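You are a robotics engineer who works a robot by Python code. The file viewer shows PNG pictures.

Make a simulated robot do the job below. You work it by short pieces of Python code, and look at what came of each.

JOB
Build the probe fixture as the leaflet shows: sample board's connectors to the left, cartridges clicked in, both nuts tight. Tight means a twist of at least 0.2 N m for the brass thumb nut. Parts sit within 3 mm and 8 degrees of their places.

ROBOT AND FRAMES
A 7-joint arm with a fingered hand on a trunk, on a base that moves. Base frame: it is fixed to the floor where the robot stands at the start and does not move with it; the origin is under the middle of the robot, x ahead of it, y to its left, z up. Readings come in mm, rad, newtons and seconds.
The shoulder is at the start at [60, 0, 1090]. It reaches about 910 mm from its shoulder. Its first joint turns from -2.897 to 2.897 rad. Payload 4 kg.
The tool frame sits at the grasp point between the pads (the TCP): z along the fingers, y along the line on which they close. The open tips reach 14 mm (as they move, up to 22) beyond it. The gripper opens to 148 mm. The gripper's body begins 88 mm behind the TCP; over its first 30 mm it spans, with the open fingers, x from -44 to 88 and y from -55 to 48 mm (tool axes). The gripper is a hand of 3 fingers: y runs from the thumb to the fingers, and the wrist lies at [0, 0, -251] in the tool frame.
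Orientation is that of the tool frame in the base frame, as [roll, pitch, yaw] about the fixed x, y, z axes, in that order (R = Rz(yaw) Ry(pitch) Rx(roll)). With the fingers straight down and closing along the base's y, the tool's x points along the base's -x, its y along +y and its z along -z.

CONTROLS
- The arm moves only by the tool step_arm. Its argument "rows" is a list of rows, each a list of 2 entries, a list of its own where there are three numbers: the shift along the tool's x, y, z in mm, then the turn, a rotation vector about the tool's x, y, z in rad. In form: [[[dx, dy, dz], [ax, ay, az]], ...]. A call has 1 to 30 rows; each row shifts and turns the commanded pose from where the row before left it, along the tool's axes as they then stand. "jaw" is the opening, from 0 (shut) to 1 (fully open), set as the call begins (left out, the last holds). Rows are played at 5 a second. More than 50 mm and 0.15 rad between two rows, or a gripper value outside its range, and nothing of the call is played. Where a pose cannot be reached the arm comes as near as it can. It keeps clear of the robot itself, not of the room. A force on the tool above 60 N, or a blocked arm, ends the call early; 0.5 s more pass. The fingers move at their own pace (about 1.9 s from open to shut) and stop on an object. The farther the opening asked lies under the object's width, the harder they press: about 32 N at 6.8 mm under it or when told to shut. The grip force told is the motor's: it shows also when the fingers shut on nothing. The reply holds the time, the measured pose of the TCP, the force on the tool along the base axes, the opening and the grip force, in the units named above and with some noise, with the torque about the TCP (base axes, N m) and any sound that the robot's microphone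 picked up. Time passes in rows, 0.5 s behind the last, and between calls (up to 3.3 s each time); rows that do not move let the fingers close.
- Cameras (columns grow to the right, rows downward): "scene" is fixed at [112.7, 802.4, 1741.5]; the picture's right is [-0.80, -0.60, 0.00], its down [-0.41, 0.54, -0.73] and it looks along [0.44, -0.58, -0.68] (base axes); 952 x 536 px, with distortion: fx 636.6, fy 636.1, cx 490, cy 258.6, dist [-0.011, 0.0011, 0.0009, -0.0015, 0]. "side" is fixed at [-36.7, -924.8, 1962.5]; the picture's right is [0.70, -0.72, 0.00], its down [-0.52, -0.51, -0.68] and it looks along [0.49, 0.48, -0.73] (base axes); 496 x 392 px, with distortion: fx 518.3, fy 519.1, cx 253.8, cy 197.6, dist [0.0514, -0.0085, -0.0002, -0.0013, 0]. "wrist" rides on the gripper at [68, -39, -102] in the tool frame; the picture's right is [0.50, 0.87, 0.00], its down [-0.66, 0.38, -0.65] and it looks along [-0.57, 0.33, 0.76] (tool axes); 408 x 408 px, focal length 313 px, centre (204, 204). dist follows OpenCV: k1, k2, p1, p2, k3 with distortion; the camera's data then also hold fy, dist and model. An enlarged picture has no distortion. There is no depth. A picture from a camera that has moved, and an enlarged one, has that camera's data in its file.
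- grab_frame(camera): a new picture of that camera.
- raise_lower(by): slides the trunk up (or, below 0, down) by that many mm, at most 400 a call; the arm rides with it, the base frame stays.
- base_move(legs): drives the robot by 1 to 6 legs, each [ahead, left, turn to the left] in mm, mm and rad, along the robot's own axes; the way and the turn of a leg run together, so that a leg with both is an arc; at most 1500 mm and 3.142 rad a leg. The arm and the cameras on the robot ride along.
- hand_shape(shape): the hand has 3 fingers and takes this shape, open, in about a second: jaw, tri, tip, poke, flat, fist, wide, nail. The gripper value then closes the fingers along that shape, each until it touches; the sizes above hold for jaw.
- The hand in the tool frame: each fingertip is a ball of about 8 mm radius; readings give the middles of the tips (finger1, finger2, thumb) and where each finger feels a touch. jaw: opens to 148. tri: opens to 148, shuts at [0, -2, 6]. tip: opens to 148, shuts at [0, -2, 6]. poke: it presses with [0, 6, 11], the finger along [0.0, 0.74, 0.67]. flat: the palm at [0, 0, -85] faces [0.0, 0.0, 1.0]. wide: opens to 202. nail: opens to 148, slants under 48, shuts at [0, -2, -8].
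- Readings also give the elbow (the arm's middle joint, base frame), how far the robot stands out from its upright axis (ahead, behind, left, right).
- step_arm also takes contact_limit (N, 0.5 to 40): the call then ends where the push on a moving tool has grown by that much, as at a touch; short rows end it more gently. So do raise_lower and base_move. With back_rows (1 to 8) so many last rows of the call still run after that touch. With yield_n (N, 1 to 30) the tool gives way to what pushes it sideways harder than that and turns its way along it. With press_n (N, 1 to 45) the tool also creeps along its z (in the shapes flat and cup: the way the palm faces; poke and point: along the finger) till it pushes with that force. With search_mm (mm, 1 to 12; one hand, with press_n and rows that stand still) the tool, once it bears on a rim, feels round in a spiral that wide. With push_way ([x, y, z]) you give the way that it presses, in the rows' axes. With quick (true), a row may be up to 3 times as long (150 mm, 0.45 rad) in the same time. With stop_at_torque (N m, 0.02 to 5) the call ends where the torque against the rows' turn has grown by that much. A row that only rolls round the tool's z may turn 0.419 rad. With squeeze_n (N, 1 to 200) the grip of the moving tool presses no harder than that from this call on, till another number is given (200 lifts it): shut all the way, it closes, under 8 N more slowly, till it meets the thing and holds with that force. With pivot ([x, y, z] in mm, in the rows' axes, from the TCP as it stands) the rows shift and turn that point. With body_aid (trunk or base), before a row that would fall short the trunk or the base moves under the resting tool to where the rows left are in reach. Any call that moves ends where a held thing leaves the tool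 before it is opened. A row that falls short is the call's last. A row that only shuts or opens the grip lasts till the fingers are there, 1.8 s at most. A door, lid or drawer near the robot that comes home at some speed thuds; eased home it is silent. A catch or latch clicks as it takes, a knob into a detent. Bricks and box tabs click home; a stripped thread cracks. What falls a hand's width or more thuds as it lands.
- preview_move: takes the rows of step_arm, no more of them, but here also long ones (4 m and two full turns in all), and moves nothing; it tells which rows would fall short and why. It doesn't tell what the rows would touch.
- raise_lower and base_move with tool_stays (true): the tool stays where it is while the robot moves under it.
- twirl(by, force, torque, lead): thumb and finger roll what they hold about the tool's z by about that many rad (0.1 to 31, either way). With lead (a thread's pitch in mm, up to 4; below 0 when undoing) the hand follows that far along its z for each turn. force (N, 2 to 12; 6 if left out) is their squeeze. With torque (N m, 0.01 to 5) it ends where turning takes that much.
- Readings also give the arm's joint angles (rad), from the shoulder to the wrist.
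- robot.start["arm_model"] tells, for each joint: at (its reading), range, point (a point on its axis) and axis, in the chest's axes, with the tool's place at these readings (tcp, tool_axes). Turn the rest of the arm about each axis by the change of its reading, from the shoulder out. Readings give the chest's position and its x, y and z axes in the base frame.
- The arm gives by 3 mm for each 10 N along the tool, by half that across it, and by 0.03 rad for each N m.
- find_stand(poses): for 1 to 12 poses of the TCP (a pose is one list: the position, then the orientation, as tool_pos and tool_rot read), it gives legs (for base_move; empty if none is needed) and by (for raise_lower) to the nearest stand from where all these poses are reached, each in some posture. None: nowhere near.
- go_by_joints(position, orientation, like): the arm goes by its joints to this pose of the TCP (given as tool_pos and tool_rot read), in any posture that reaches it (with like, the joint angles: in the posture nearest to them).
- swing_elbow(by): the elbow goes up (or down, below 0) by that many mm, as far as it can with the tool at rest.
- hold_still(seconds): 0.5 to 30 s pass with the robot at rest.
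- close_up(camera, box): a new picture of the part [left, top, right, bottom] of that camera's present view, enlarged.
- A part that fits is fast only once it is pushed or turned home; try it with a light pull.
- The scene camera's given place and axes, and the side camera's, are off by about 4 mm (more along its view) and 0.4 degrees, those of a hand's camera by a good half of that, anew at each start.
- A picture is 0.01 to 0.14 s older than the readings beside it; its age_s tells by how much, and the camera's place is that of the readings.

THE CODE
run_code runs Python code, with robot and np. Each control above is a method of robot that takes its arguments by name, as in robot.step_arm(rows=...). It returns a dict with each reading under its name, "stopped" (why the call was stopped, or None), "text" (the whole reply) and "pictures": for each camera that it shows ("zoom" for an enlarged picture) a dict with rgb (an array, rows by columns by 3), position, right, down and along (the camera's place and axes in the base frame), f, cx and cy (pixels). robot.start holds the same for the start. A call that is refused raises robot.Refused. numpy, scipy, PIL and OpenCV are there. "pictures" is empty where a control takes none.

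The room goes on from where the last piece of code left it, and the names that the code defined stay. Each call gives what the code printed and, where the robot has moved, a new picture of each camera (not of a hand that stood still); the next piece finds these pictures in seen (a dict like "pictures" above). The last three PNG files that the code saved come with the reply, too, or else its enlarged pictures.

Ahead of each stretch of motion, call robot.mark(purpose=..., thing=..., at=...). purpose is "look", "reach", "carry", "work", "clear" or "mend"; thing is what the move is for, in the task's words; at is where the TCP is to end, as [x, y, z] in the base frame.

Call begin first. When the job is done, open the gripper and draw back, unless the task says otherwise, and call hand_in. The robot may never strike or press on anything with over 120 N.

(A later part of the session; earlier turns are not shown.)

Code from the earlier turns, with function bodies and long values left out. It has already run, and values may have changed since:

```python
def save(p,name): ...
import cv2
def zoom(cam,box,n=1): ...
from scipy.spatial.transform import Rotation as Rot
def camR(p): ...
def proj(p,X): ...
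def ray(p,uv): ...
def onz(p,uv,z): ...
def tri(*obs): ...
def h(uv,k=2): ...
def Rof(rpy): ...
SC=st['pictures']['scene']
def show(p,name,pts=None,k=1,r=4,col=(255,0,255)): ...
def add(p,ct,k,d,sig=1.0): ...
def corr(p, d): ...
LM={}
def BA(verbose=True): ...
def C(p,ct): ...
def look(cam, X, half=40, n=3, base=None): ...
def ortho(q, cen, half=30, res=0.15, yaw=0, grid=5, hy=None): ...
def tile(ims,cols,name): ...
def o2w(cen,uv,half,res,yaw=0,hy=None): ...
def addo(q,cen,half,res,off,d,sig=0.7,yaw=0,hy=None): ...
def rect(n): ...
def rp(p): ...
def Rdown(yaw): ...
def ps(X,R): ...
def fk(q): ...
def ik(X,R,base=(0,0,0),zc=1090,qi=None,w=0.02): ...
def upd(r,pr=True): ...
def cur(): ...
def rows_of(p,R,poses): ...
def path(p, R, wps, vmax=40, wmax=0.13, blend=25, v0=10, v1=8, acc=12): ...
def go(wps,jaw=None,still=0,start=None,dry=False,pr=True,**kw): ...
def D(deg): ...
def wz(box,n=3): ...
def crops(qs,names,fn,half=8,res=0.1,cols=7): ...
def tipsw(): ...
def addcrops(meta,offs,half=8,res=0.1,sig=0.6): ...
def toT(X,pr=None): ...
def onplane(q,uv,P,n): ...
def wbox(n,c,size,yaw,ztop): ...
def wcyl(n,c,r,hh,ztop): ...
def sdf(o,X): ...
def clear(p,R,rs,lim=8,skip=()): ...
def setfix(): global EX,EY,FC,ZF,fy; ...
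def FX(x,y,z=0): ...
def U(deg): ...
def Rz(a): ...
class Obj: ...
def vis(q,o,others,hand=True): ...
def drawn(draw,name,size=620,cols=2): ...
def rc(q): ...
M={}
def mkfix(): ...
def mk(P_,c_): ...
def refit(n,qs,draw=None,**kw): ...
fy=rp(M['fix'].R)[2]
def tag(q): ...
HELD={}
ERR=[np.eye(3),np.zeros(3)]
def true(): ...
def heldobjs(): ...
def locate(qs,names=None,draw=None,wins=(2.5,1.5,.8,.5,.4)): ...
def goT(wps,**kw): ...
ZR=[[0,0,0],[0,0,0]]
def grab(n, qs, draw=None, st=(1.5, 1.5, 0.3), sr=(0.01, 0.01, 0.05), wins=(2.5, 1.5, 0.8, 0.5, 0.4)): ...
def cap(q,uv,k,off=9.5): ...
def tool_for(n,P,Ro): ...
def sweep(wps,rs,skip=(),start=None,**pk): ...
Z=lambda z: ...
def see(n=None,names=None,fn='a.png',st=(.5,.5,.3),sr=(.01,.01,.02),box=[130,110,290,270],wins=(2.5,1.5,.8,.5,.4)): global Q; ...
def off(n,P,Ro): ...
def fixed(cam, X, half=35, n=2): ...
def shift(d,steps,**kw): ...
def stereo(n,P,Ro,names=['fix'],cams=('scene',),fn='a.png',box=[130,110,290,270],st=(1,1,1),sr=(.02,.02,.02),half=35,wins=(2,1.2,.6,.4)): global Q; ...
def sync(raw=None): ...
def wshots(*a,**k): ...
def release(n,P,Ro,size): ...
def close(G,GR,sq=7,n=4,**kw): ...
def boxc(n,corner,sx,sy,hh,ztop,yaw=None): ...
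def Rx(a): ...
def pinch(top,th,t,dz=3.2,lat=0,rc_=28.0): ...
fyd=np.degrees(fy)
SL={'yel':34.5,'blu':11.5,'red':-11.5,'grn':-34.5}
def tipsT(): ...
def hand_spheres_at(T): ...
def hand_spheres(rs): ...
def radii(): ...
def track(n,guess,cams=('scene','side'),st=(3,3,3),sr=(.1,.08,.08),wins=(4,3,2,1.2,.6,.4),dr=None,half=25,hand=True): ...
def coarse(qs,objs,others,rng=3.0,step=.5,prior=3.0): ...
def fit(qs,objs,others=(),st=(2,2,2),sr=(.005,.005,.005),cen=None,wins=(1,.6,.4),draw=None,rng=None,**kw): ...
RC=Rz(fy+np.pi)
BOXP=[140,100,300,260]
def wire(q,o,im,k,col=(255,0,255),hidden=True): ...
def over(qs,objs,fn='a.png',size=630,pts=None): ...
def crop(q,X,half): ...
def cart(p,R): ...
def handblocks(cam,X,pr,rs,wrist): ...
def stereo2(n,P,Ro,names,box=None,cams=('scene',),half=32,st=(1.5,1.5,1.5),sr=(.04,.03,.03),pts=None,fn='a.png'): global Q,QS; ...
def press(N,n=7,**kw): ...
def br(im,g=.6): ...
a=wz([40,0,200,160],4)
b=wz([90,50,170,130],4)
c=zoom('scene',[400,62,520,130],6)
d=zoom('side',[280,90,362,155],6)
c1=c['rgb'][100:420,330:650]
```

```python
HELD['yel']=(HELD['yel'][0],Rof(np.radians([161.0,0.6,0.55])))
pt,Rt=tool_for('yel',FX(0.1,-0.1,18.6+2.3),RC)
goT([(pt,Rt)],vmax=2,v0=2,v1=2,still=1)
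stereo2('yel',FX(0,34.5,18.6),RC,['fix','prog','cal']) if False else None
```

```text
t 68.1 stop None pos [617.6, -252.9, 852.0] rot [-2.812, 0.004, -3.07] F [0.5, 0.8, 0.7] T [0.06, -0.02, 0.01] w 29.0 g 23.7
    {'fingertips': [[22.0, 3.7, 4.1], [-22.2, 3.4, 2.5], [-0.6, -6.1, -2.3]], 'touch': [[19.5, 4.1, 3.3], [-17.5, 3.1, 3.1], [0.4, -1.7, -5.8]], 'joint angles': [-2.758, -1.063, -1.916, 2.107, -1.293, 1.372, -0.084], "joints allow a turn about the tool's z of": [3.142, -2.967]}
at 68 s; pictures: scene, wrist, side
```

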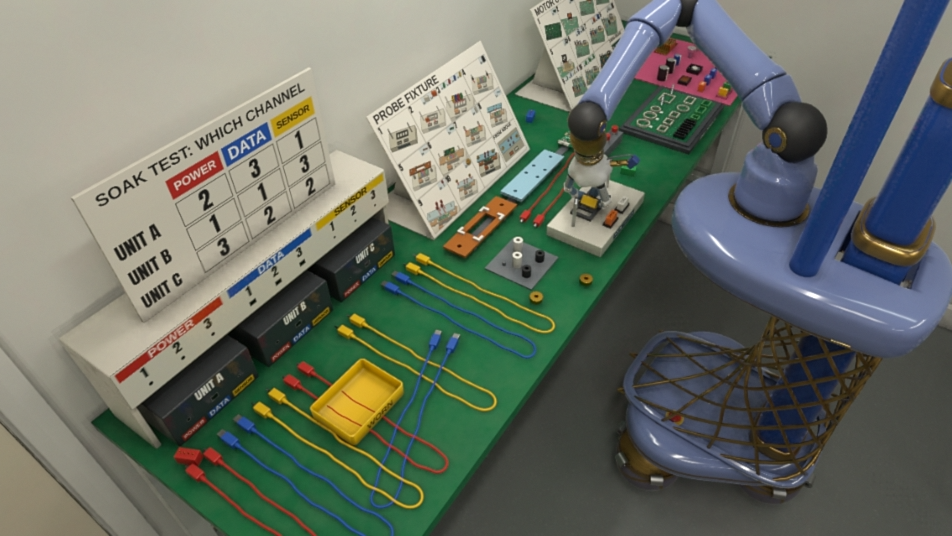

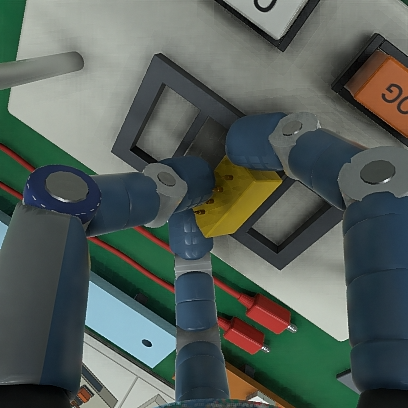

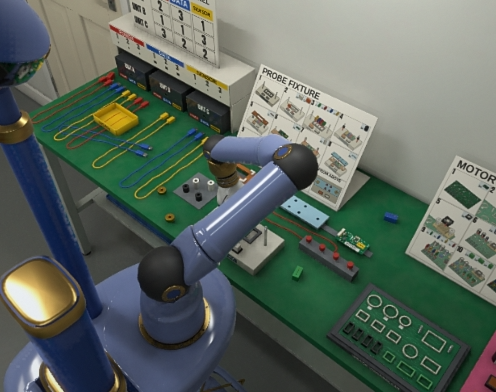

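```python
Q=wshots(([0,0,204,204],[204,0,408,204],[0,204,204,408],[204,204,408,408],BOXP)); old=HELD.pop('yel'); M['yel']=M['yel'].moved([0,0,0],np.eye(3)); locate(Q,['fix','prog','cal'],wins=(1,.6,.4))
p,R=true(); qs=crop(fixed('scene',p-Z(8),25,4),cur()[0]-Z(8),36)
res=[]
for ang in range(30,110,8):
    Rr=Rof(np.radians([161+ang,0,0.5])); t=np.array([0.3,3.5,3.3])+Rr@[0,0,2.0]
    pc,Rc_=cur(); o=M['yel'].moved(pc+Rc_@t,Rc_@Rr); d,s=coarse([Q[-1],qs],[o],[],4,.6,4); res.append((s,ang,t+Rc_.T@d,Rr))
    Rr=Rof(np.radians([161-ang,0,0.5])); t=np.array([0.3,3.5,3.3])+Rr@[0,0,2.0]
    o=M['yel'].moved(pc+Rc_@t,Rc_@Rr); d,s=coarse([Q[-1],qs],[o],[],4,.6,4); res.append((s,-ang,t+Rc_.T@d,Rr))
res.sort(key=lambda a:-a[0]); print([(round(a[0],2),a[1]) for a in res[:5]])
HELD['yel']=(res[0][2],res[0][3]); grab('yel',[Q[-1],qs],None,st=(1,1,1),sr=(.08,.04,.04),wins=(1.2,.8,.5,.3)); over([Q[-1],qs],[heldobjs()['yel']]); off('yel',FX(0,0,0),RC)
```

```text
(pose moved since reply by [-0.19  1.18  1.26] )
 coarse [-0.54 -0.    1.07] 2.84 fit dt [ 0.13 -0.18 -0.12] dr(deg) [-0.09  0.1   0.07] sd [0.03 0.03 0.05] [0.06 0.08 0.02] [(233, 245), (228, 250), (118, 145), (208, 271)]
 true [ 617.82 -251.54  852.31] tilt(deg) [  1.84 -18.76] yaw 4.0
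[(np.float64(3.21), -38), (np.float64(2.68), -30), (np.float64(2.43), -46), (np.float64(2.3), -54), (np.float64(2.07), -62)]
 coarse [-0.36  0.    0.36] 3.25 fit dt [ 0.02 -0.11  0.09] dr(deg) [-0.5   0.58 -0.56] sd [0.05 0.03 0.06] [0.22 0.25 0.16] [(117, 120), (135, 177)]
 held yel [ 0.8   3.8  -1.69] [123.47   0.76   0.83] world [ 616.72 -247.47  852.67] [ -37.69    0.07 -176.86]
 part minus target (fixture axes) [-0.08  0.62 23.49] rot [37.69 -0.22 -0.4 ]
at 68 s; pictures: a.png
```

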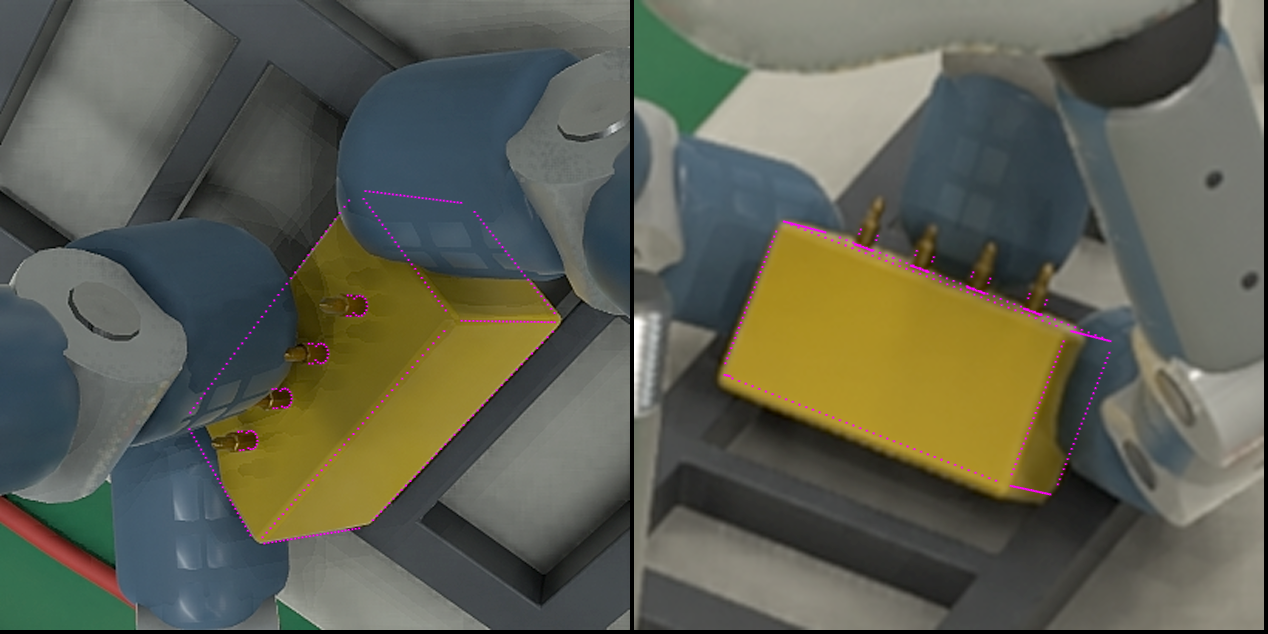

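```python
def fine(pt,Rt,lim=4,**kw):
    d=np.linalg.norm(pt-true()[0]); assert d<lim, f'correction too large {d}'
    kw.setdefault('contact_limit',8); return goT([(pt,Rt)],vmax=2.5,v0=2.5,v1=2,**kw)
for n in('n1','n2'): wcyl(n,M[n].p,14,15,M[n].p[2])
for n in('w1','w2','b1','b2'): wcyl(n,M[n].p,10,30 if n[0]=='w' else 20,M[n].p[2])
wbox('tray',np.mean([LM[k] for k in('g_FL','g_FR','g_BL','g_BR')],0),[114,114,3],fy,802.3)
wbox('op',M['op'].p,[58,210,22],fy,821.5); wbox('bp',M['bp'].p,[58,210,19],fy,818.6)
def lowest(n,p,R,size):
    t,Rr=HELD[n]; Cn=np.array([[a*size[0]/2,b*size[1]/2,-c*size[2]] for a in(-1,1) for b in(-1,1) for c in(0,1)]); return p+(t+Cn@Rr.T)@R.T
Ro=Rz(fy)@Rx(np.radians(14))@Rz(np.pi)
pt,Rt=tool_for('yel',np.array([556,-100,822.]),Ro); pt[2]+=799.4+4-lowest('yel',pt,Rt,[36,18,19])[:,2].min()
p,R=true(); wps=[(p+Z(50),R),(np.array([560,-205,912.]),R),(pt+Z(62),Rt),(pt,Rt)]
print(pt,np.degrees(np.arccos(-Rt[2,2])),sweep(wps,tipsT())); goT(wps,dry=True); print(clear(pt-Z(4),Rt,32.5,12),clear(*pinch([556,-96,818.2],fyd,28),32.5,12))
```

```text
[ 557.12 -103.86  825.34] 42.53343384949451 {'frame': (9.9, 'f1'), 'postL': (6.7, 'f2'), 'table': (11.8, 'f1'), 'n1': (11.7, 'f1')}
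11 would fall short: row 5, 6, 7, 8, 9, 10, 11 (row 5: joint 1 at its end (1 is at the shoulder); short by 8.0 mm and 0.017 rad; another posture of the arm reaches the last pose; with body_aid the robot looks for a place from which the rows are in reach)
fingertips at the last pose, as now bent (base frame): [[534.0, -106.0, 821.0], [578.0, -103.0, 821.0], [556.0, -108.0, 831.0]]
{'table': (-1.9, 'f2'), 'base': (3.4, 'th'), 'n1': (0.8, 'f1'), 'b1': (8.8, 'f2'), 'tray': (1.8, 'f2')} {'table': (5.8, 'f1'), 'base': (-0.2, 'th'), 'n1': (10.6, 'f1'), 'tray': (10.1, 'f2')}
at 68 s; pictures: scene, wrist, side
```

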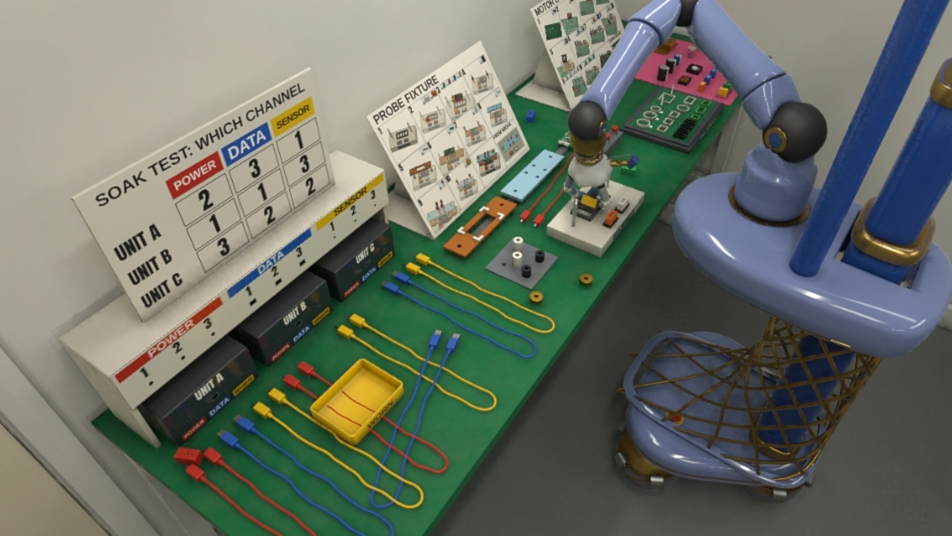

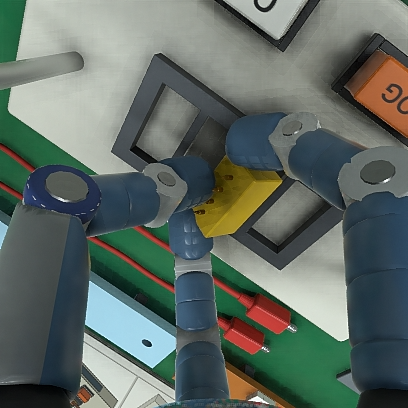

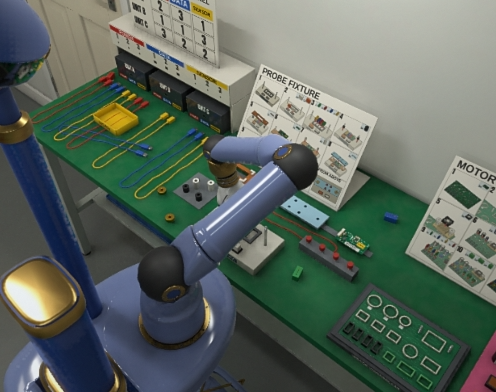

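```python
Ro=Rz(fy)@Rx(np.radians(16))@Rz(np.pi)
pt,Rt=tool_for('yel',np.array([560,-478,822.]),Ro); pt[2]+=799.4+5-lowest('yel',pt,Rt,[36,18,19])[:,2].min()
p,R=true(); wps=[(p+Z(52),R),(np.array([562,-300,912.]),R),(np.array([560,-420,900.]),Rt),(pt+Z(35),Rt),(pt,Rt)]
sw=sweep(wps,tipsT()); print(pt,sw); goT(wps,dry=True)
assert min(v[0] for v in sw.values())>3
robot.mark(purpose='mend',thing='yellow cartridge',at=[float(v) for v in pt-Z(5)])
goT(wps,v0=6,v1=4,acc=9)
r=shift([0,0,-8],5,contact_limit=2.5)
dr={}; M['yel']=track('yel',(np.array([560,-478,pt[2]-5+(Rt@HELD['yel'][0])[2]]),Ro),dr=dr,hand=False); drawn(dr,'a.png',500)
```

```text
[ 561.12 -481.91  826.33] {'frame': (9.9, 'f1'), 'grn': (7.2, 'f2')}
12 every row is in reach
fingertips at the last pose, as now bent (base frame): [[538.0, -484.0, 824.0], [582.0, -481.0, 824.0], [560.0, -486.0, 834.0]]
t 71.3 stop None pos [561.2, -482.6, 827.6] rot [-2.43, -0.002, -3.06] F [-0.5, 0.4, -0.1] T [-0.02, -0.01, 0.07] w 29.0 g 24.2
    {'fingertips': [[22.0, 3.7, 4.1], [-22.2, 3.4, 2.5], [0.1, -5.0, -2.1]], 'touch': [[19.8, 4.6, 3.8], [-17.5, 2.4, 3.1], [0.1, -0.5, -5.0]], 'joint angles': [-2.449, -0.991, -2.19, 2.475, -1.655, 1.463, -0.024], "joints allow a turn about the tool's z of": [2.967, -2.967]}
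t 73.1 stop stopped in row 5: the force on the tool changed by as much as was asked; the commanded pose now lies on the row's line, as far along as the tool got pos [560.1, -482.1, 822.3] rot [-2.43, -0.002, -3.06] F [-0.4, 0.1, 2.1] T [-0.01, 0.07, -0.01] w 28.6 g 23.9
    {'fingertips': [[22.0, 3.7, 4.1], [-21.6, 4.3, 3.8], [0.1, -5.0, -2.1]], 'touch': [[18.3, 4.1, 2.8], [-18.5, 3.8, 3.4], [0.3, 0.2, -5.0]], 'joint angles': [-2.423, -1.059, -2.169, 2.468, -1.693, 1.522, -0.017], "joints allow a turn about the tool's z of": [2.967, -2.967], 'stopped in row 5': "the force on the tool changed by as much as was asked; the commanded pose now lies on the row's line, as far along as the tool got"}
 coarse [-0.57  1.71 -1.71] 1.5 fit dt [ 0.06  0.11 -0.01] dr(deg) [-2.79 -0.49  1.05] sd [0.11 0.07 0.11] [0.75 0.47 0.36] [(77, 188), (135, 191)]
 track yel [ 559.49 -476.17  818.42] [ -13.18    0.29 -175.36]
at 73 s; pictures: scene, wrist, side, a.png
```

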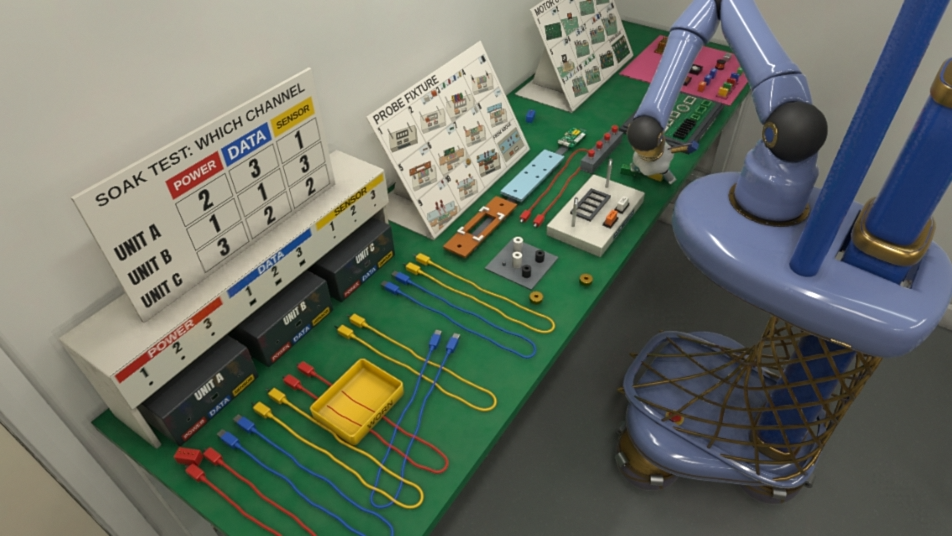

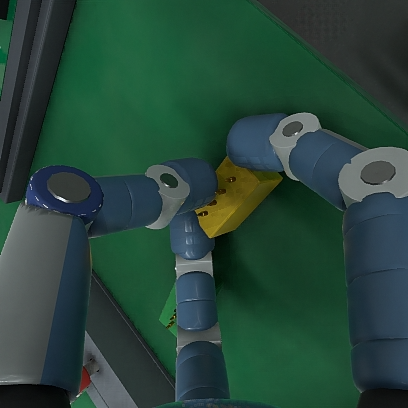

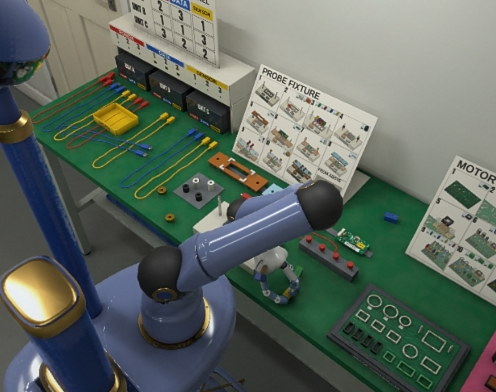

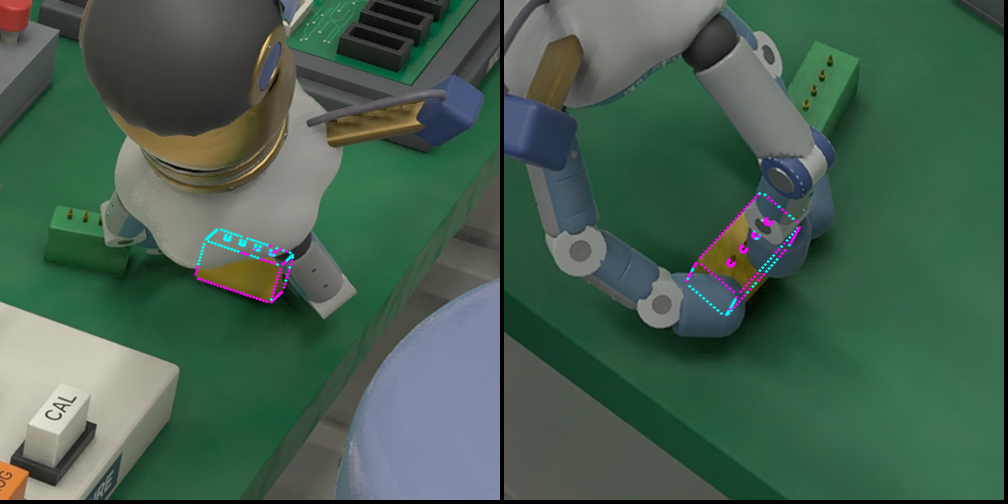

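```python
p,R=cur(); p=p+[0.8,0.3,-1.2]; HELD.pop('yel')
G,GR=pinch([559.8,-472.5,818.3],fyd,28)
poses=[(p+Z(1.5),R),(p+Z(4.5),R),(p+Z(7),R)]+path(p+Z(7),R,[(G+Z(1),GR)],vmax=25,v0=12,v1=8)
r=upd(robot.step_arm(rows=rows_of(p,R,poses)+[ZR],jaw=0.33))
ERR[0]=np.eye(3); ERR[1]=np.array([0.8,0.3,-1.2])
dr={}; M['yel']=track('yel',(np.array([559.8,-472.5,818.3]),RC),dr=dr,sr=(.005,.005,.1))
Q=wshots([BOXP,[0,204,204,408],[102,204,306,408]]); locate(Q,['yel','grn'],draw=dr,wins=(1,.6,.4)); drawn(dr,'a.png',420,3)
```

```text
t 74.9 stop None pos [559.1, -483.1, 828.5] rot [-2.651, -0.002, -3.078] F [-1.0, 0.0, -0.1] T [-0.02, 0.01, 0.03] w 49.4 g 0.1
    {'fingertips': [[29.1, 15.5, 5.8], [-28.4, 16.6, 6.8], [0.3, -32.3, 6.6]], 'joint angles': [-2.168, -0.99, -2.026, 2.498, -1.653, 1.328, -0.208], "joints allow a turn about the tool's z of": [3.142, -2.793]}
 coarse [-2.86 -4.    4.  ] 1.55 fit dt [-0.17  0.14  1.14] dr(deg) [-0.19  0.02 -0.1 ] sd [0.07 0.08 0.09] [0.26 0.24 0.37] [(170, 178), (96, 177)]
 track yel [ 556.77 -476.36  823.44] [   0.19   -0.03 -176.51]
 (pose moved since reply by [ 0.35 -0.46  1.08] )
 coarse [ 0.54 -1.07 -1.61] 1.31 fit dt [ 0.68  0.71 -1.48] dr(deg) [-0.05 -0.07 -0.63] sd [0.2  0.05 0.36] [0.22 0.2  0.07] [(71, 147), (20, 23), (36, 54)]
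 true [ 558.23 -483.21  832.67] tilt(deg) [  1.95 -27.91] yaw 4.43
at 75 s; pictures: scene, wrist, side, a.png
```

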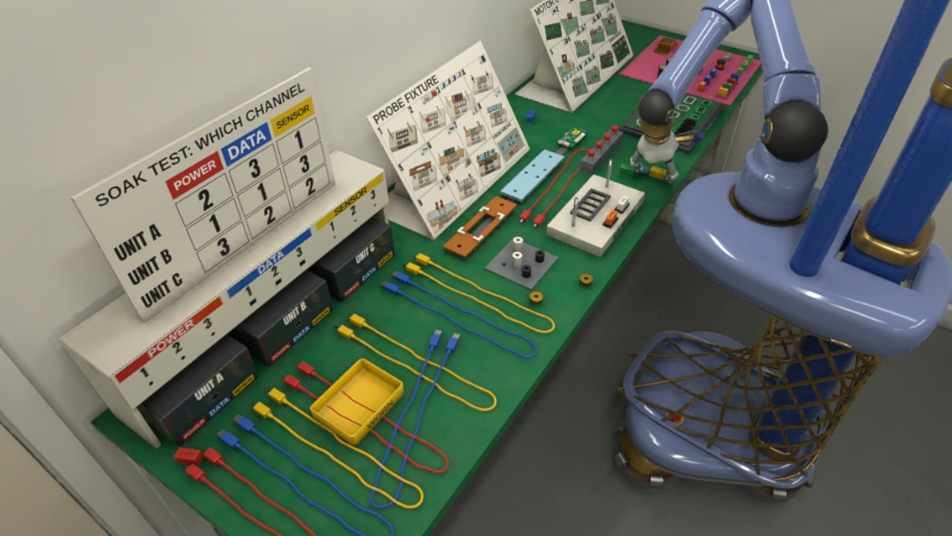

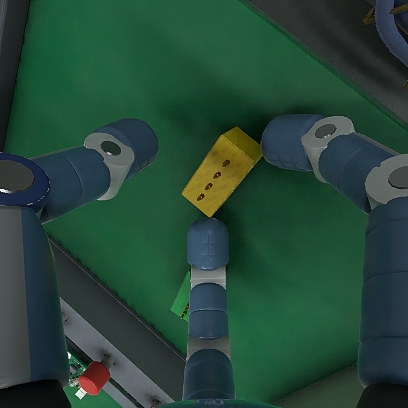

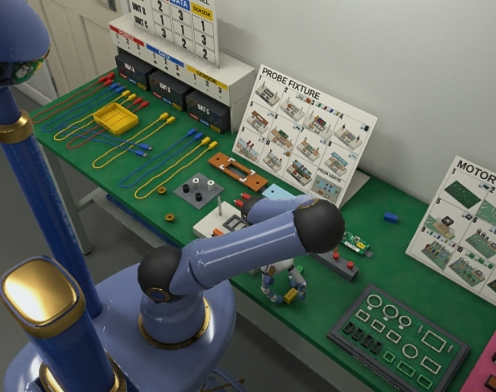

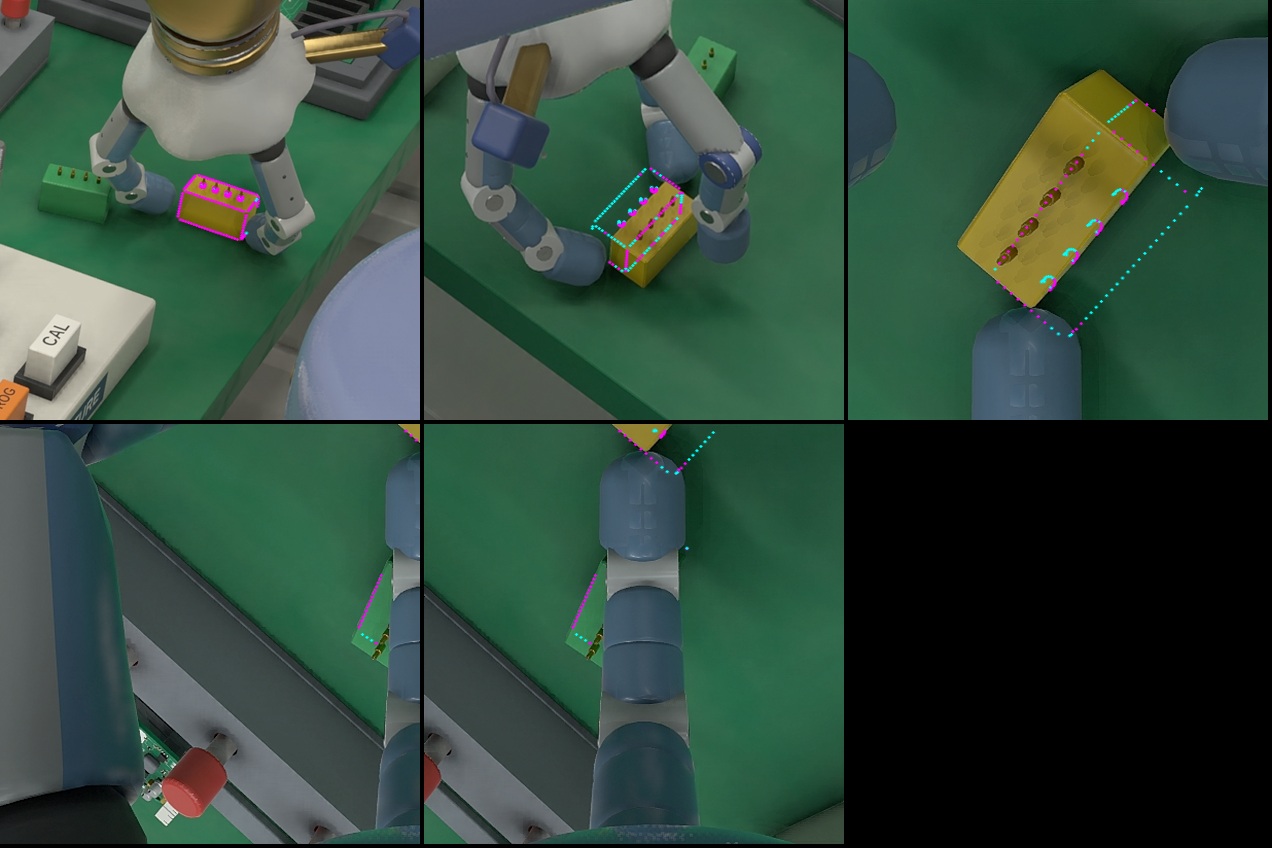

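```python
o_=C(SC,'scene')['position']; d_=M['yel'].p-o_; g_=o_+d_*(818.3-o_[2])/d_[2]; print(g_)
ERR[0]=np.eye(3); ERR[1]=np.array([0.5,0.3,-1.5])
dr={}; M['yel']=track('yel',(g_,RC),dr=dr,st=(.6,.6,.6),sr=(.005,.005,.05))
Q=wshots([BOXP,[0,204,204,408],[102,204,306,408]]); locate(Q,['yel','grn','p3','p4'],draw=dr,wins=(1,.6,.4)); drawn(dr,'a.png',420,3)
```

```text
[ 559.26 -483.51  818.3 ]
 coarse [ 0.21 -0.43 -0.21] 3.75 fit dt [-0.   -0.17  0.12] dr(deg) [-0.32 -0.04  0.38] sd [0.05 0.06 0.08] [0.24 0.23 0.29] [(152, 179), (167, 168)]
 track yel [ 559.47 -484.11  818.21] [   0.33    0.02 -176.04]
 coarse [-0.   -1.07  0.54] 3.8 fit dt [-0.79  0.09  1.68] dr(deg) [ 0.34  0.24 -0.15] sd [0.13 0.05 0.24] [0.15 0.17 0.06] [(177, 177), (21, 24), (36, 40)]
 true [ 560.25 -482.59  827.37] tilt(deg) [  2.   -28.31] yaw 3.81
at 75 s; pictures: a.png
```

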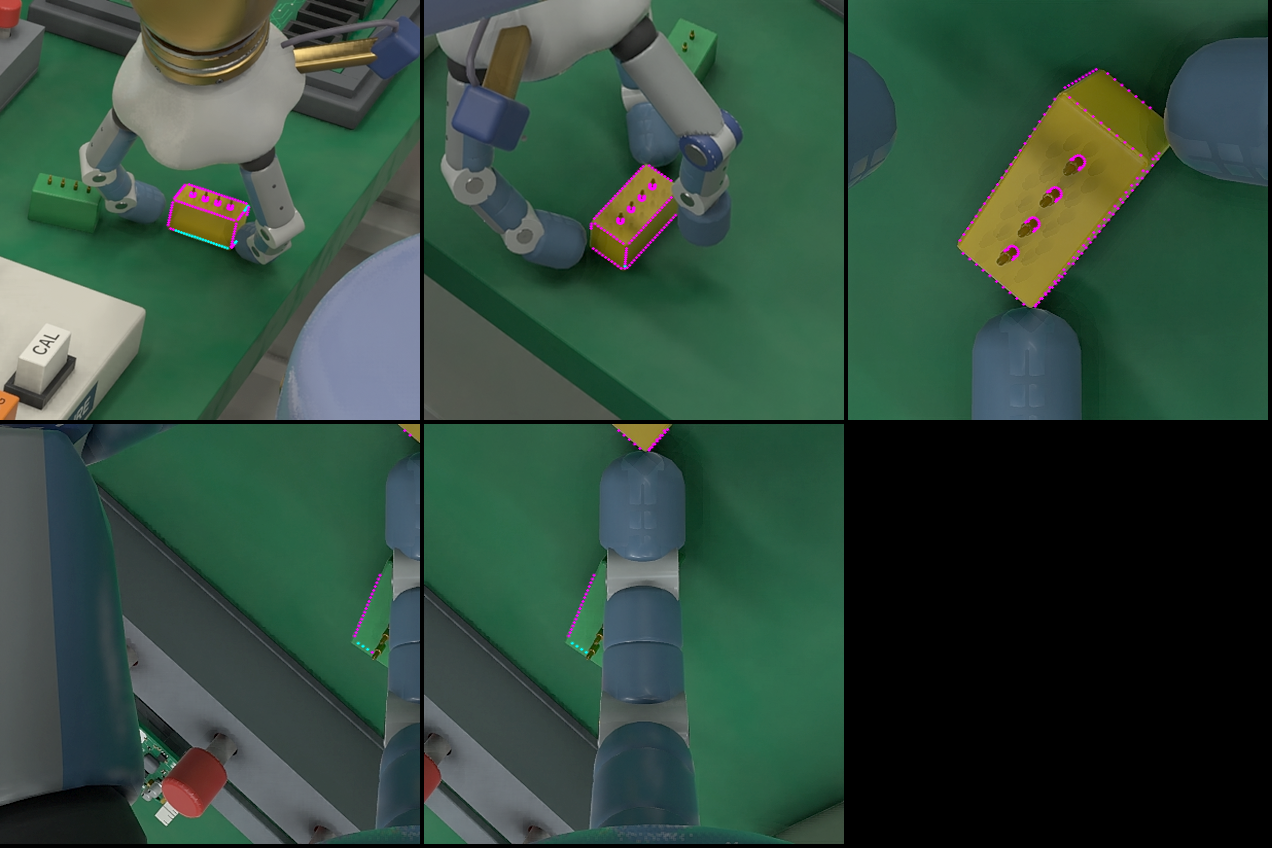

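```python
G,GR=pinch(M['yel'].p,3.96,28,dz=2.2); print(G-true()[0])
assert np.linalg.norm(G-true()[0])<15
goT([(G,GR)],vmax=5,v0=4,v1=3,acc=2)
r=upd(robot.step_arm(rows=[ZR]*4,jaw=0.14,squeeze_n=24))
def guess_held(n,names,t0=(0.6,4.8,1.4),ax0=161,box=None,fn='a.png',Rflip=np.eye(3),cams=('scene','side')):
    # search the roll of a pinched cartridge, wrist picture first
    global Q
    Q=wshots([box or BOXP]); pc,Rc_=cur(); res=[]
    for ang in range(-16,17,4):
        Rr=Rof(np.radians([ax0+ang,0,0.5]))@Rflip; o=M[n].moved(pc+Rc_@np.array(t0),Rc_@Rr); d,s=coarse(Q,[o],[],3,.5,1.5); res.append((s,ang,np.array(t0)+Rc_.T@d,Rr))
    res.sort(key=lambda a:-a[0]); print([(round(float(a[0]),2),a[1]) for a in res[:4]])
    HELD[n]=(res[0][2],res[0][3]); grab(n,Q,None,st=(.6,.6,.6),sr=(.04,.03,.03),wins=(1,.6,.4,.3)); over(Q,[heldobjs()[n]],fn)
guess_held('yel',None)
```

```text
[ -0.1  -11.27   0.07]
t 75.8 stop None pos [559.9, -494.4, 826.8] rot [-2.658, -0.004, -3.077] F [-0.4, 0.3, 0.2] T [-0.01, 0.01, 0.01] w 49.4 g 0.1
    {'fingertips': [[29.1, 15.5, 5.8], [-28.4, 16.6, 6.8], [0.3, -32.3, 6.6]], 'joint angles': [-2.126, -0.983, -2.032, 2.492, -1.665, 1.309, -0.251], "joints allow a turn about the tool's z of": [3.316, -2.793]}
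t 77.6 stop None pos [559.9, -494.4, 827.3] rot [-2.658, -0.004, -3.077] F [-0.4, 0.2, 0.4] T [0.03, -0.02, 0.01] w 33.5 g 23.9
    {'mean force': [-0.22, 0.0, 0.04], 'fingertips': [[23.3, 4.5, 4.4], [-21.8, 2.6, 3.4], [-0.2, -7.9, -3.5]], 'touch': [[17.8, 3.5, 2.8], [-18.4, 3.3, 3.8], [0.1, -4.1, 1.7]], 'joint angles': [-2.126, -0.983, -2.032, 2.492, -1.663, 1.309, -0.251], "joints allow a turn about the tool's z of": [3.316, -2.793]}
 (pose moved since reply by [1.32 0.21 1.2 ] )
[(3.5, -8), (3.34, -4), (3.2, 0), (2.88, -12)]
 coarse [-0.21 -0.    0.21] 3.86 fit dt [ 0.04 -0.07  0.19] dr(deg) [ 0.46  1.52 -0.31] sd [0.21 0.03 0.35] [0.6  0.64 0.19] [(79, 83)]
 held yel [ 1.43  1.66 -0.22] [152.44   1.46   0.07] world [ 560.52 -491.75  825.77] [   0.5    -1.35 -176.82]
at 78 s; pictures: scene, wrist, side, a.png
```

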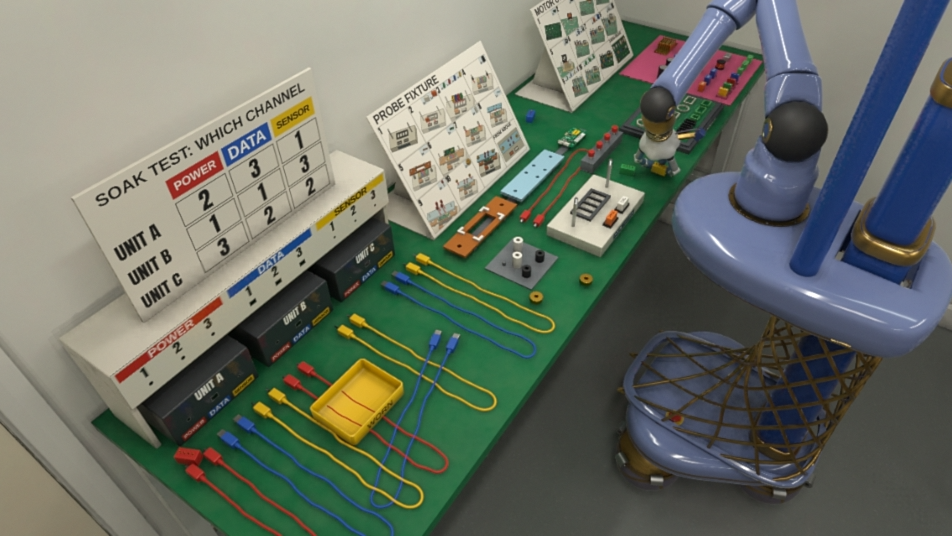

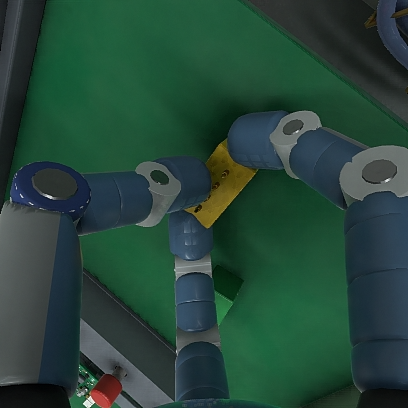

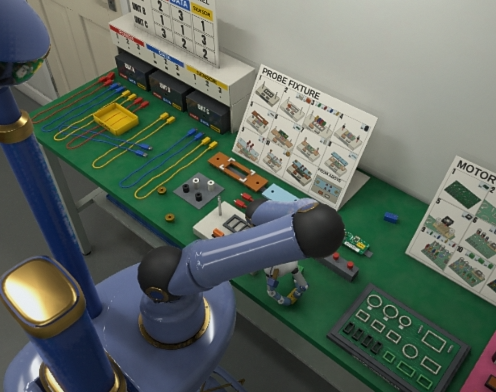

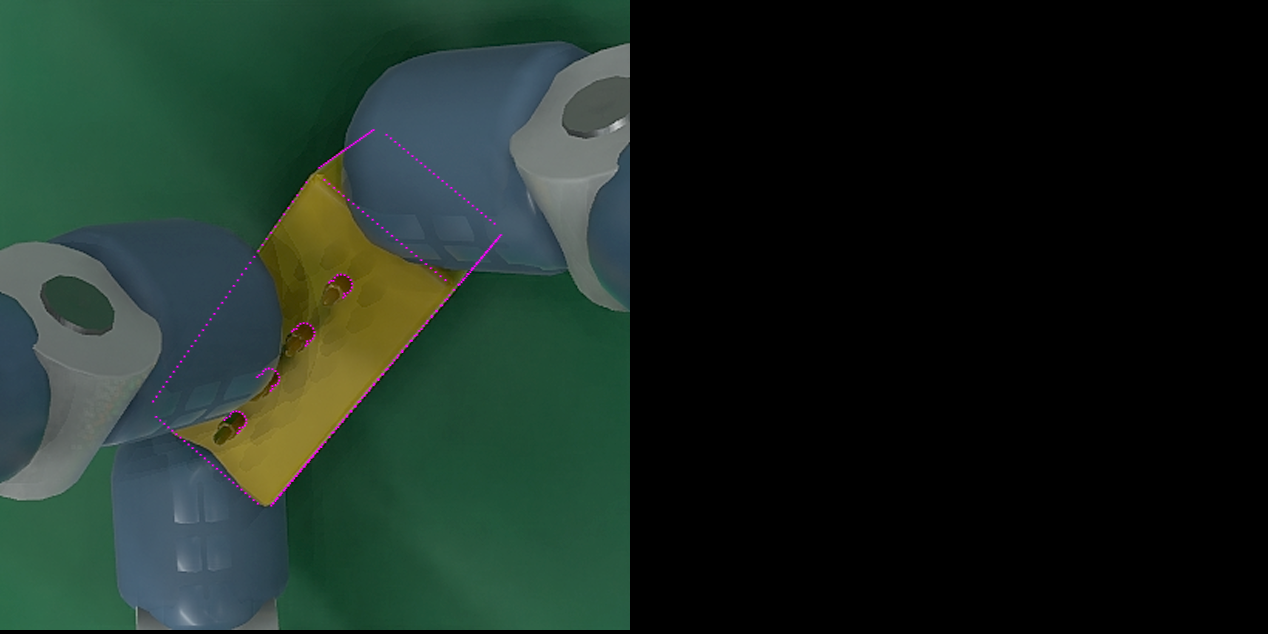

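```python
p,R=true(); pt,Rt=tool_for('yel',FX(0,34.5,18.6+12),RC)
robot.mark(purpose='carry',thing='yellow cartridge',at=[float(v) for v in pt-Z(12)])
goT([(p+Z(30),R),(p+Z(118),Rz(-.45)@R)],v0=8,v1=12,acc=12)
r=upd(robot.base_move(legs=[[0,0,0.45]])); print(r['robot x, y, heading'])
Q=wshots(); locate(Q,['fix','prog','cal'],wins=(1,.6,.4))
wps=[(pt+[-8,-12,55],Rt),(pt+Z(22),Rt),(pt,Rt)]; print(sweep(wps,tipsT())); goT(wps,dry=True)
```

```text
t 79.5 stop None pos [560.3, -494.6, 946.3] rot [-2.66, -0.007, 2.759] F [-1.2, 0.8, -0.8] T [0.04, -0.01, -0.01] w 33.5 g 23.8
    {'fingertips': [[22.9, 3.6, 3.1], [-23.4, 3.4, 2.6], [-0.2, -7.9, -3.5]], 'touch': [[18.3, 3.1, 3.6], [-18.1, 3.3, 3.4], [-0.4, -4.0, 1.1]], 'joint angles': [-1.957, -0.749, -1.721, 2.297, -1.103, 1.435, -0.284], "joints allow a turn about the tool's z of": [3.665, -2.793]}
t 81.1 stop None pos [577.9, -334.1, 945.8] rot [-2.657, -0.006, -3.078] F [0.1, -0.7, 0.2] T [0.02, -0.01, -0.06] w 33.5 g 23.7
    {'fingertips': [[22.9, 3.6, 3.1], [-21.6, 1.9, 2.8], [-0.2, -7.9, -3.5]], 'touch': [[18.3, 3.4, 3.1], [-18.5, 3.2, 3.1], [-1.0, -3.8, 1.3]], 'joint angles': [-1.962, -0.75, -1.724, 2.297, -1.105, 1.435, -0.284]}
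[214.5, -374.6, 0.442]
 (pose moved since reply by [ 1.06 -1.34  3.11] )
 coarse [ 0.54 -1.61  2.14] 3.72 fit dt [-0.75  0.52  1.11] dr(deg) [-0.3  -0.07 -0.12] sd [0.35 0.31 0.37] [0.14 0.18 0.08] [(61, 64), (291, 292), (138, 138)]
 true [ 579.17 -334.34  945.66] tilt(deg) [  1.5  -27.27] yaw 4.08
{}
8 every row is in reach
fingertips at the last pose, as now bent (base frame): [[593.0, -215.0, 855.0], [638.0, -213.0, 857.0], [616.0, -222.0, 867.0]]
at 81 s; pictures: scene, wrist, side, 780_zoom.png, 781_zoom.png, 782_zoom.png
```

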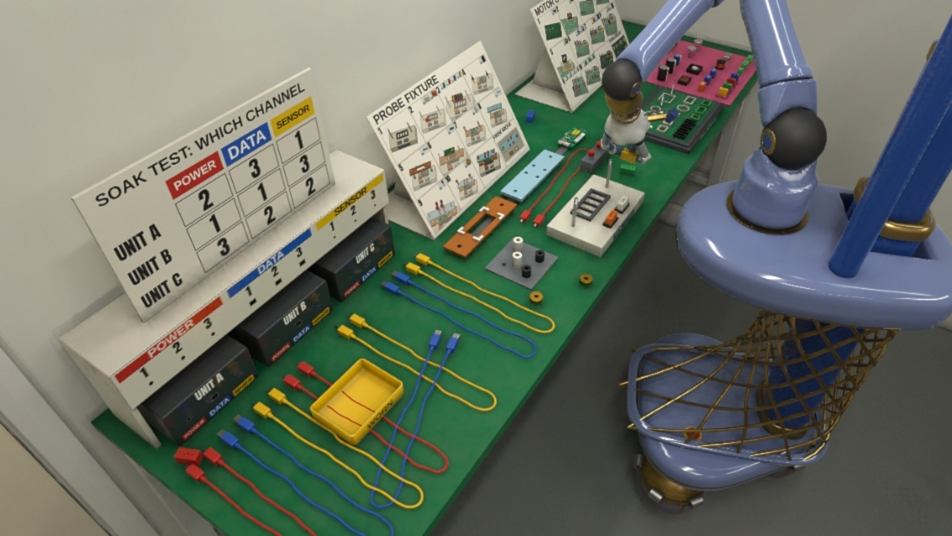

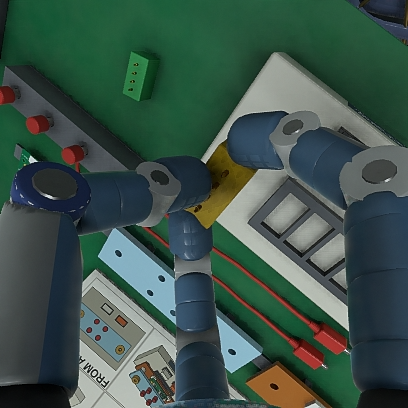

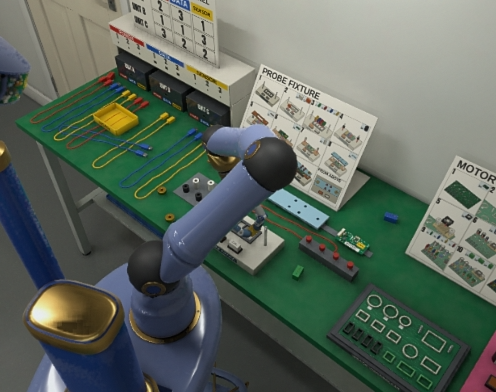

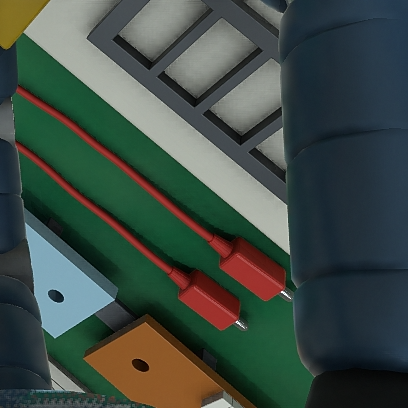

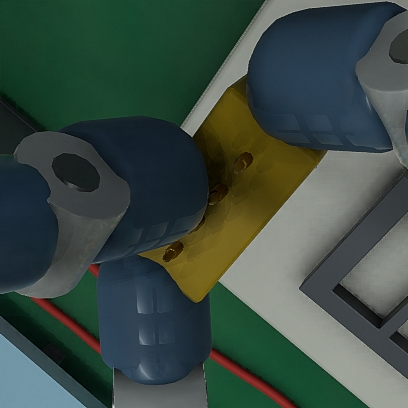

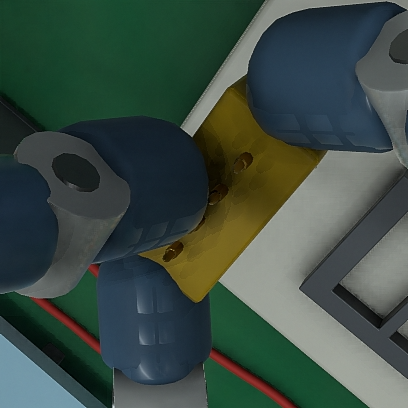

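```python
def cart(p,R):
    o=Obj(p,R).box([0,0,-9.45],[36,18,18.9],bev=1.0)
    for x in(-10.5,-3.5,3.5,10.5): o.cyl([x,0],1.0,0,3.0,top=False,bot=True,sil=True); o.cyl([x,0],.6,3,5.5,False,False,False)
    return o
for n in SL: M[n]=cart(M[n].p+(Z(.3) if n!='yel' else 0),M[n].R)
def slot(n,h=0,dx=0,dy=0): return FX(dx,SL[n]+dy,18.9+h)
goT(wps,v0=10,v1=3,acc=9,still=1)
stereo2('yel',slot('yel'),RC,['fix','prog','cal']); print(true()[0]-pt)
```

```text
t 83.3 stop None pos [615.1, -215.8, 860.0] rot [-2.655, 0.024, -3.071] F [0.0, 0.1, 0.0] T [-0.01, -0.01, -0.01] w 33.5 g 24.0
    {'fingertips': [[22.9, 3.6, 3.1], [-21.6, 1.9, 2.8], [-0.2, -7.9, -3.5]], 'touch': [[18.3, 3.8, 3.5], [-17.9, 2.6, 2.9], [0.0, -3.4, 0.3]], 'joint angles': [-2.508, -1.016, -2.037, 2.012, -1.236, 1.447, -0.051], "joints allow a turn about the tool's z of": [3.142, -2.967]}
 (pose moved since reply by [ 0.81  0.68 -0.04] )
 coarse [-0.   -0.    1.07] 3.0 fit dt [ 0.26 -0.37 -0.42] dr(deg) [ 0.09 -0.04  0.04] sd [0.03 0.03 0.06] [0.05 0.06 0.02] [(386, 396), (185, 187), (117, 121), (134, 148)]
 true [ 615.65 -214.74  859.31] tilt(deg) [  2.99 -27.71] yaw 3.35
 coarse [ 0.54 -0.   -0.54] 3.21 fit dt [ 0.17 -0.01 -0.37] dr(deg) [-0.01 -1.05  0.56] sd [0.07 0.03 0.1 ] [0.49 0.44 0.18] [(77, 79), (105, 113)]
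 held yel [0.75 2.05 0.62] [152.51   0.27   0.07] world [ 614.83 -213.28  857.79] [   0.37    1.05 -176.17]
 part minus target (fixture axes) [0.17 0.37 9.71] rot [-0.37 -1.05  0.25]
[-0.56  0.38 -1.07]
at 83 s; pictures: scene, wrist, side, a.png
```

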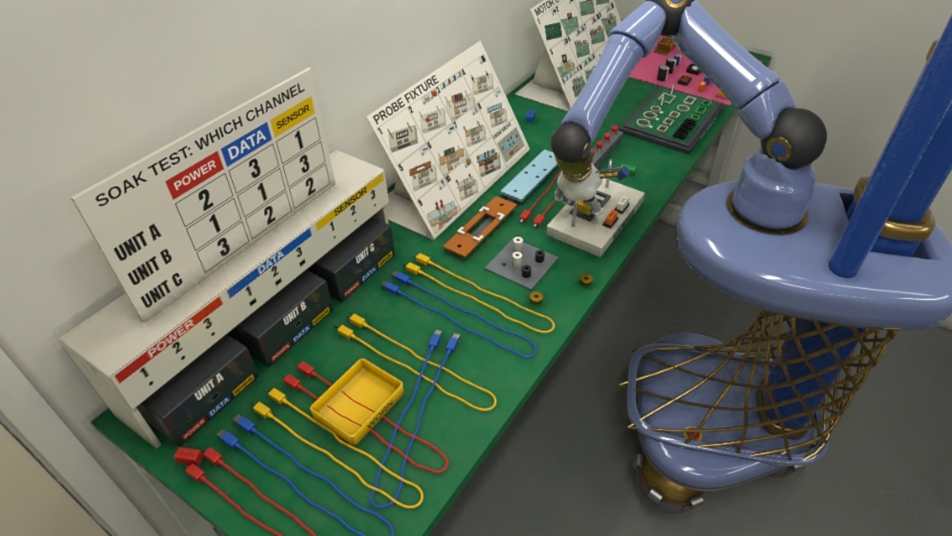

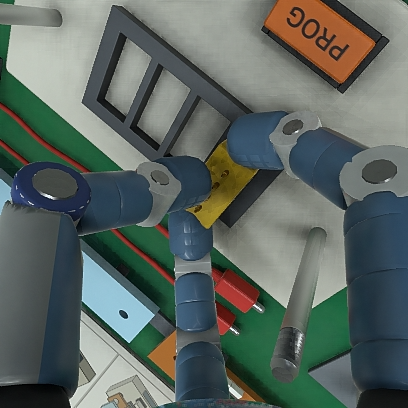

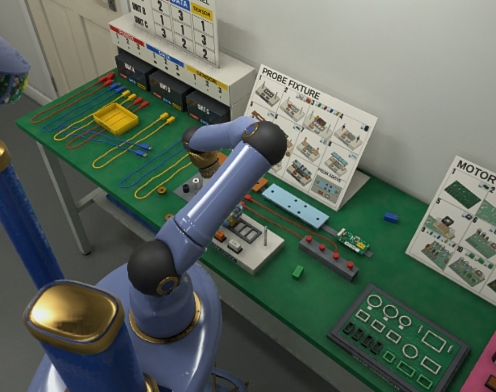

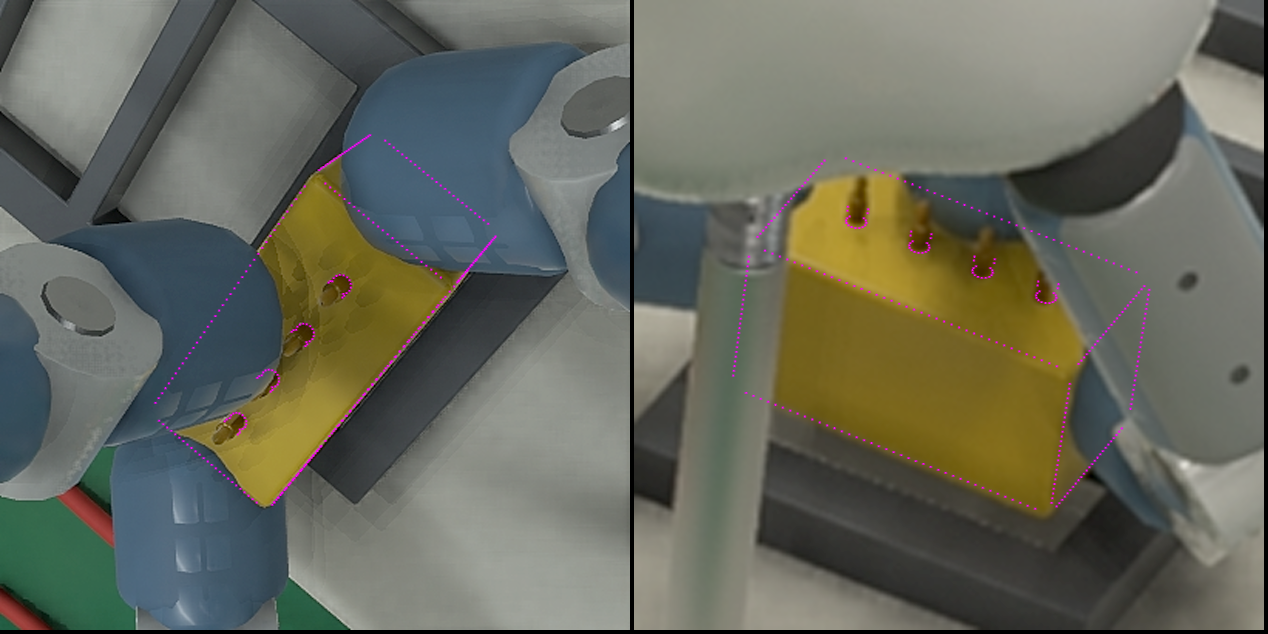

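```python
def lower(n,P,Ro,h0,depth,lim=4,cl=5,v=2.5):
    pt,Rt=tool_for(n,np.array(P)+Z(h0),Ro); d=pt-true()[0]
    assert np.hypot(*d[:2])<lim and Rot.from_matrix(Rt@true()[1].T).magnitude()<.1, f'too far {d}'
    return goT([(pt,Rt),(pt-Z(depth),Rt)],vmax=v,v0=v,v1=2,blend=1,contact_limit=cl)
lower('yel',slot('yel'),RC,7.5,8.5,cl=4)
stereo2('yel',slot('yel'),RC,['fix','prog','cal'])
```

```text
t 84.6 stop None pos [614.9, -216.4, 851.0] rot [-2.66, 0.001, -3.071] F [-0.4, 0.4, 1.9] T [-0.01, 0.04, 0.0] w 33.5 g 23.7
    {'fingertips': [[22.9, 2.8, 3.0], [-21.6, 1.9, 2.8], [-0.2, -7.9, -3.5]], 'touch': [[17.7, 3.4, 4.4], [-17.9, 2.9, 4.4], [-0.1, -4.1, 1.6]], 'joint angles': [-2.51, -1.038, -2.049, 2.0, -1.239, 1.442, -0.065], "joints allow a turn about the tool's z of": [3.142, -2.967]}
 (pose moved since reply by [ 0.05  1.13 -0.64] )
 coarse [-1.07 -0.   -0.54] 3.22 fit dt [0.27 0.07 0.33] dr(deg) [ 0.09 -0.07 -0.07] sd [0.02 0.02 0.06] [0.05 0.07 0.02] [(378, 387), (164, 170), (114, 117), (129, 141)]
 true [ 615.75 -215.34  850.57] tilt(deg) [  1.93 -27.49] yaw 4.05
 coarse [-0. -0. -0.] 3.69 fit dt [-0.06  0.08  0.13] dr(deg) [0.36 0.44 0.15] sd [0.08 0.04 0.11] [0.23 0.49 0.18] [(90, 94), (82, 89)]
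 held yel [0.81 2.07 0.46] [152.11   0.57  -0.26] world [ 614.83 -213.78  849.2 ] [  -0.32   -0.58 -175.96]
 part minus target (fixture axes) [ 0.14 -0.14  1.12] rot [0.32 0.58 0.45]
at 85 s; pictures: scene, wrist, side, a.png
```

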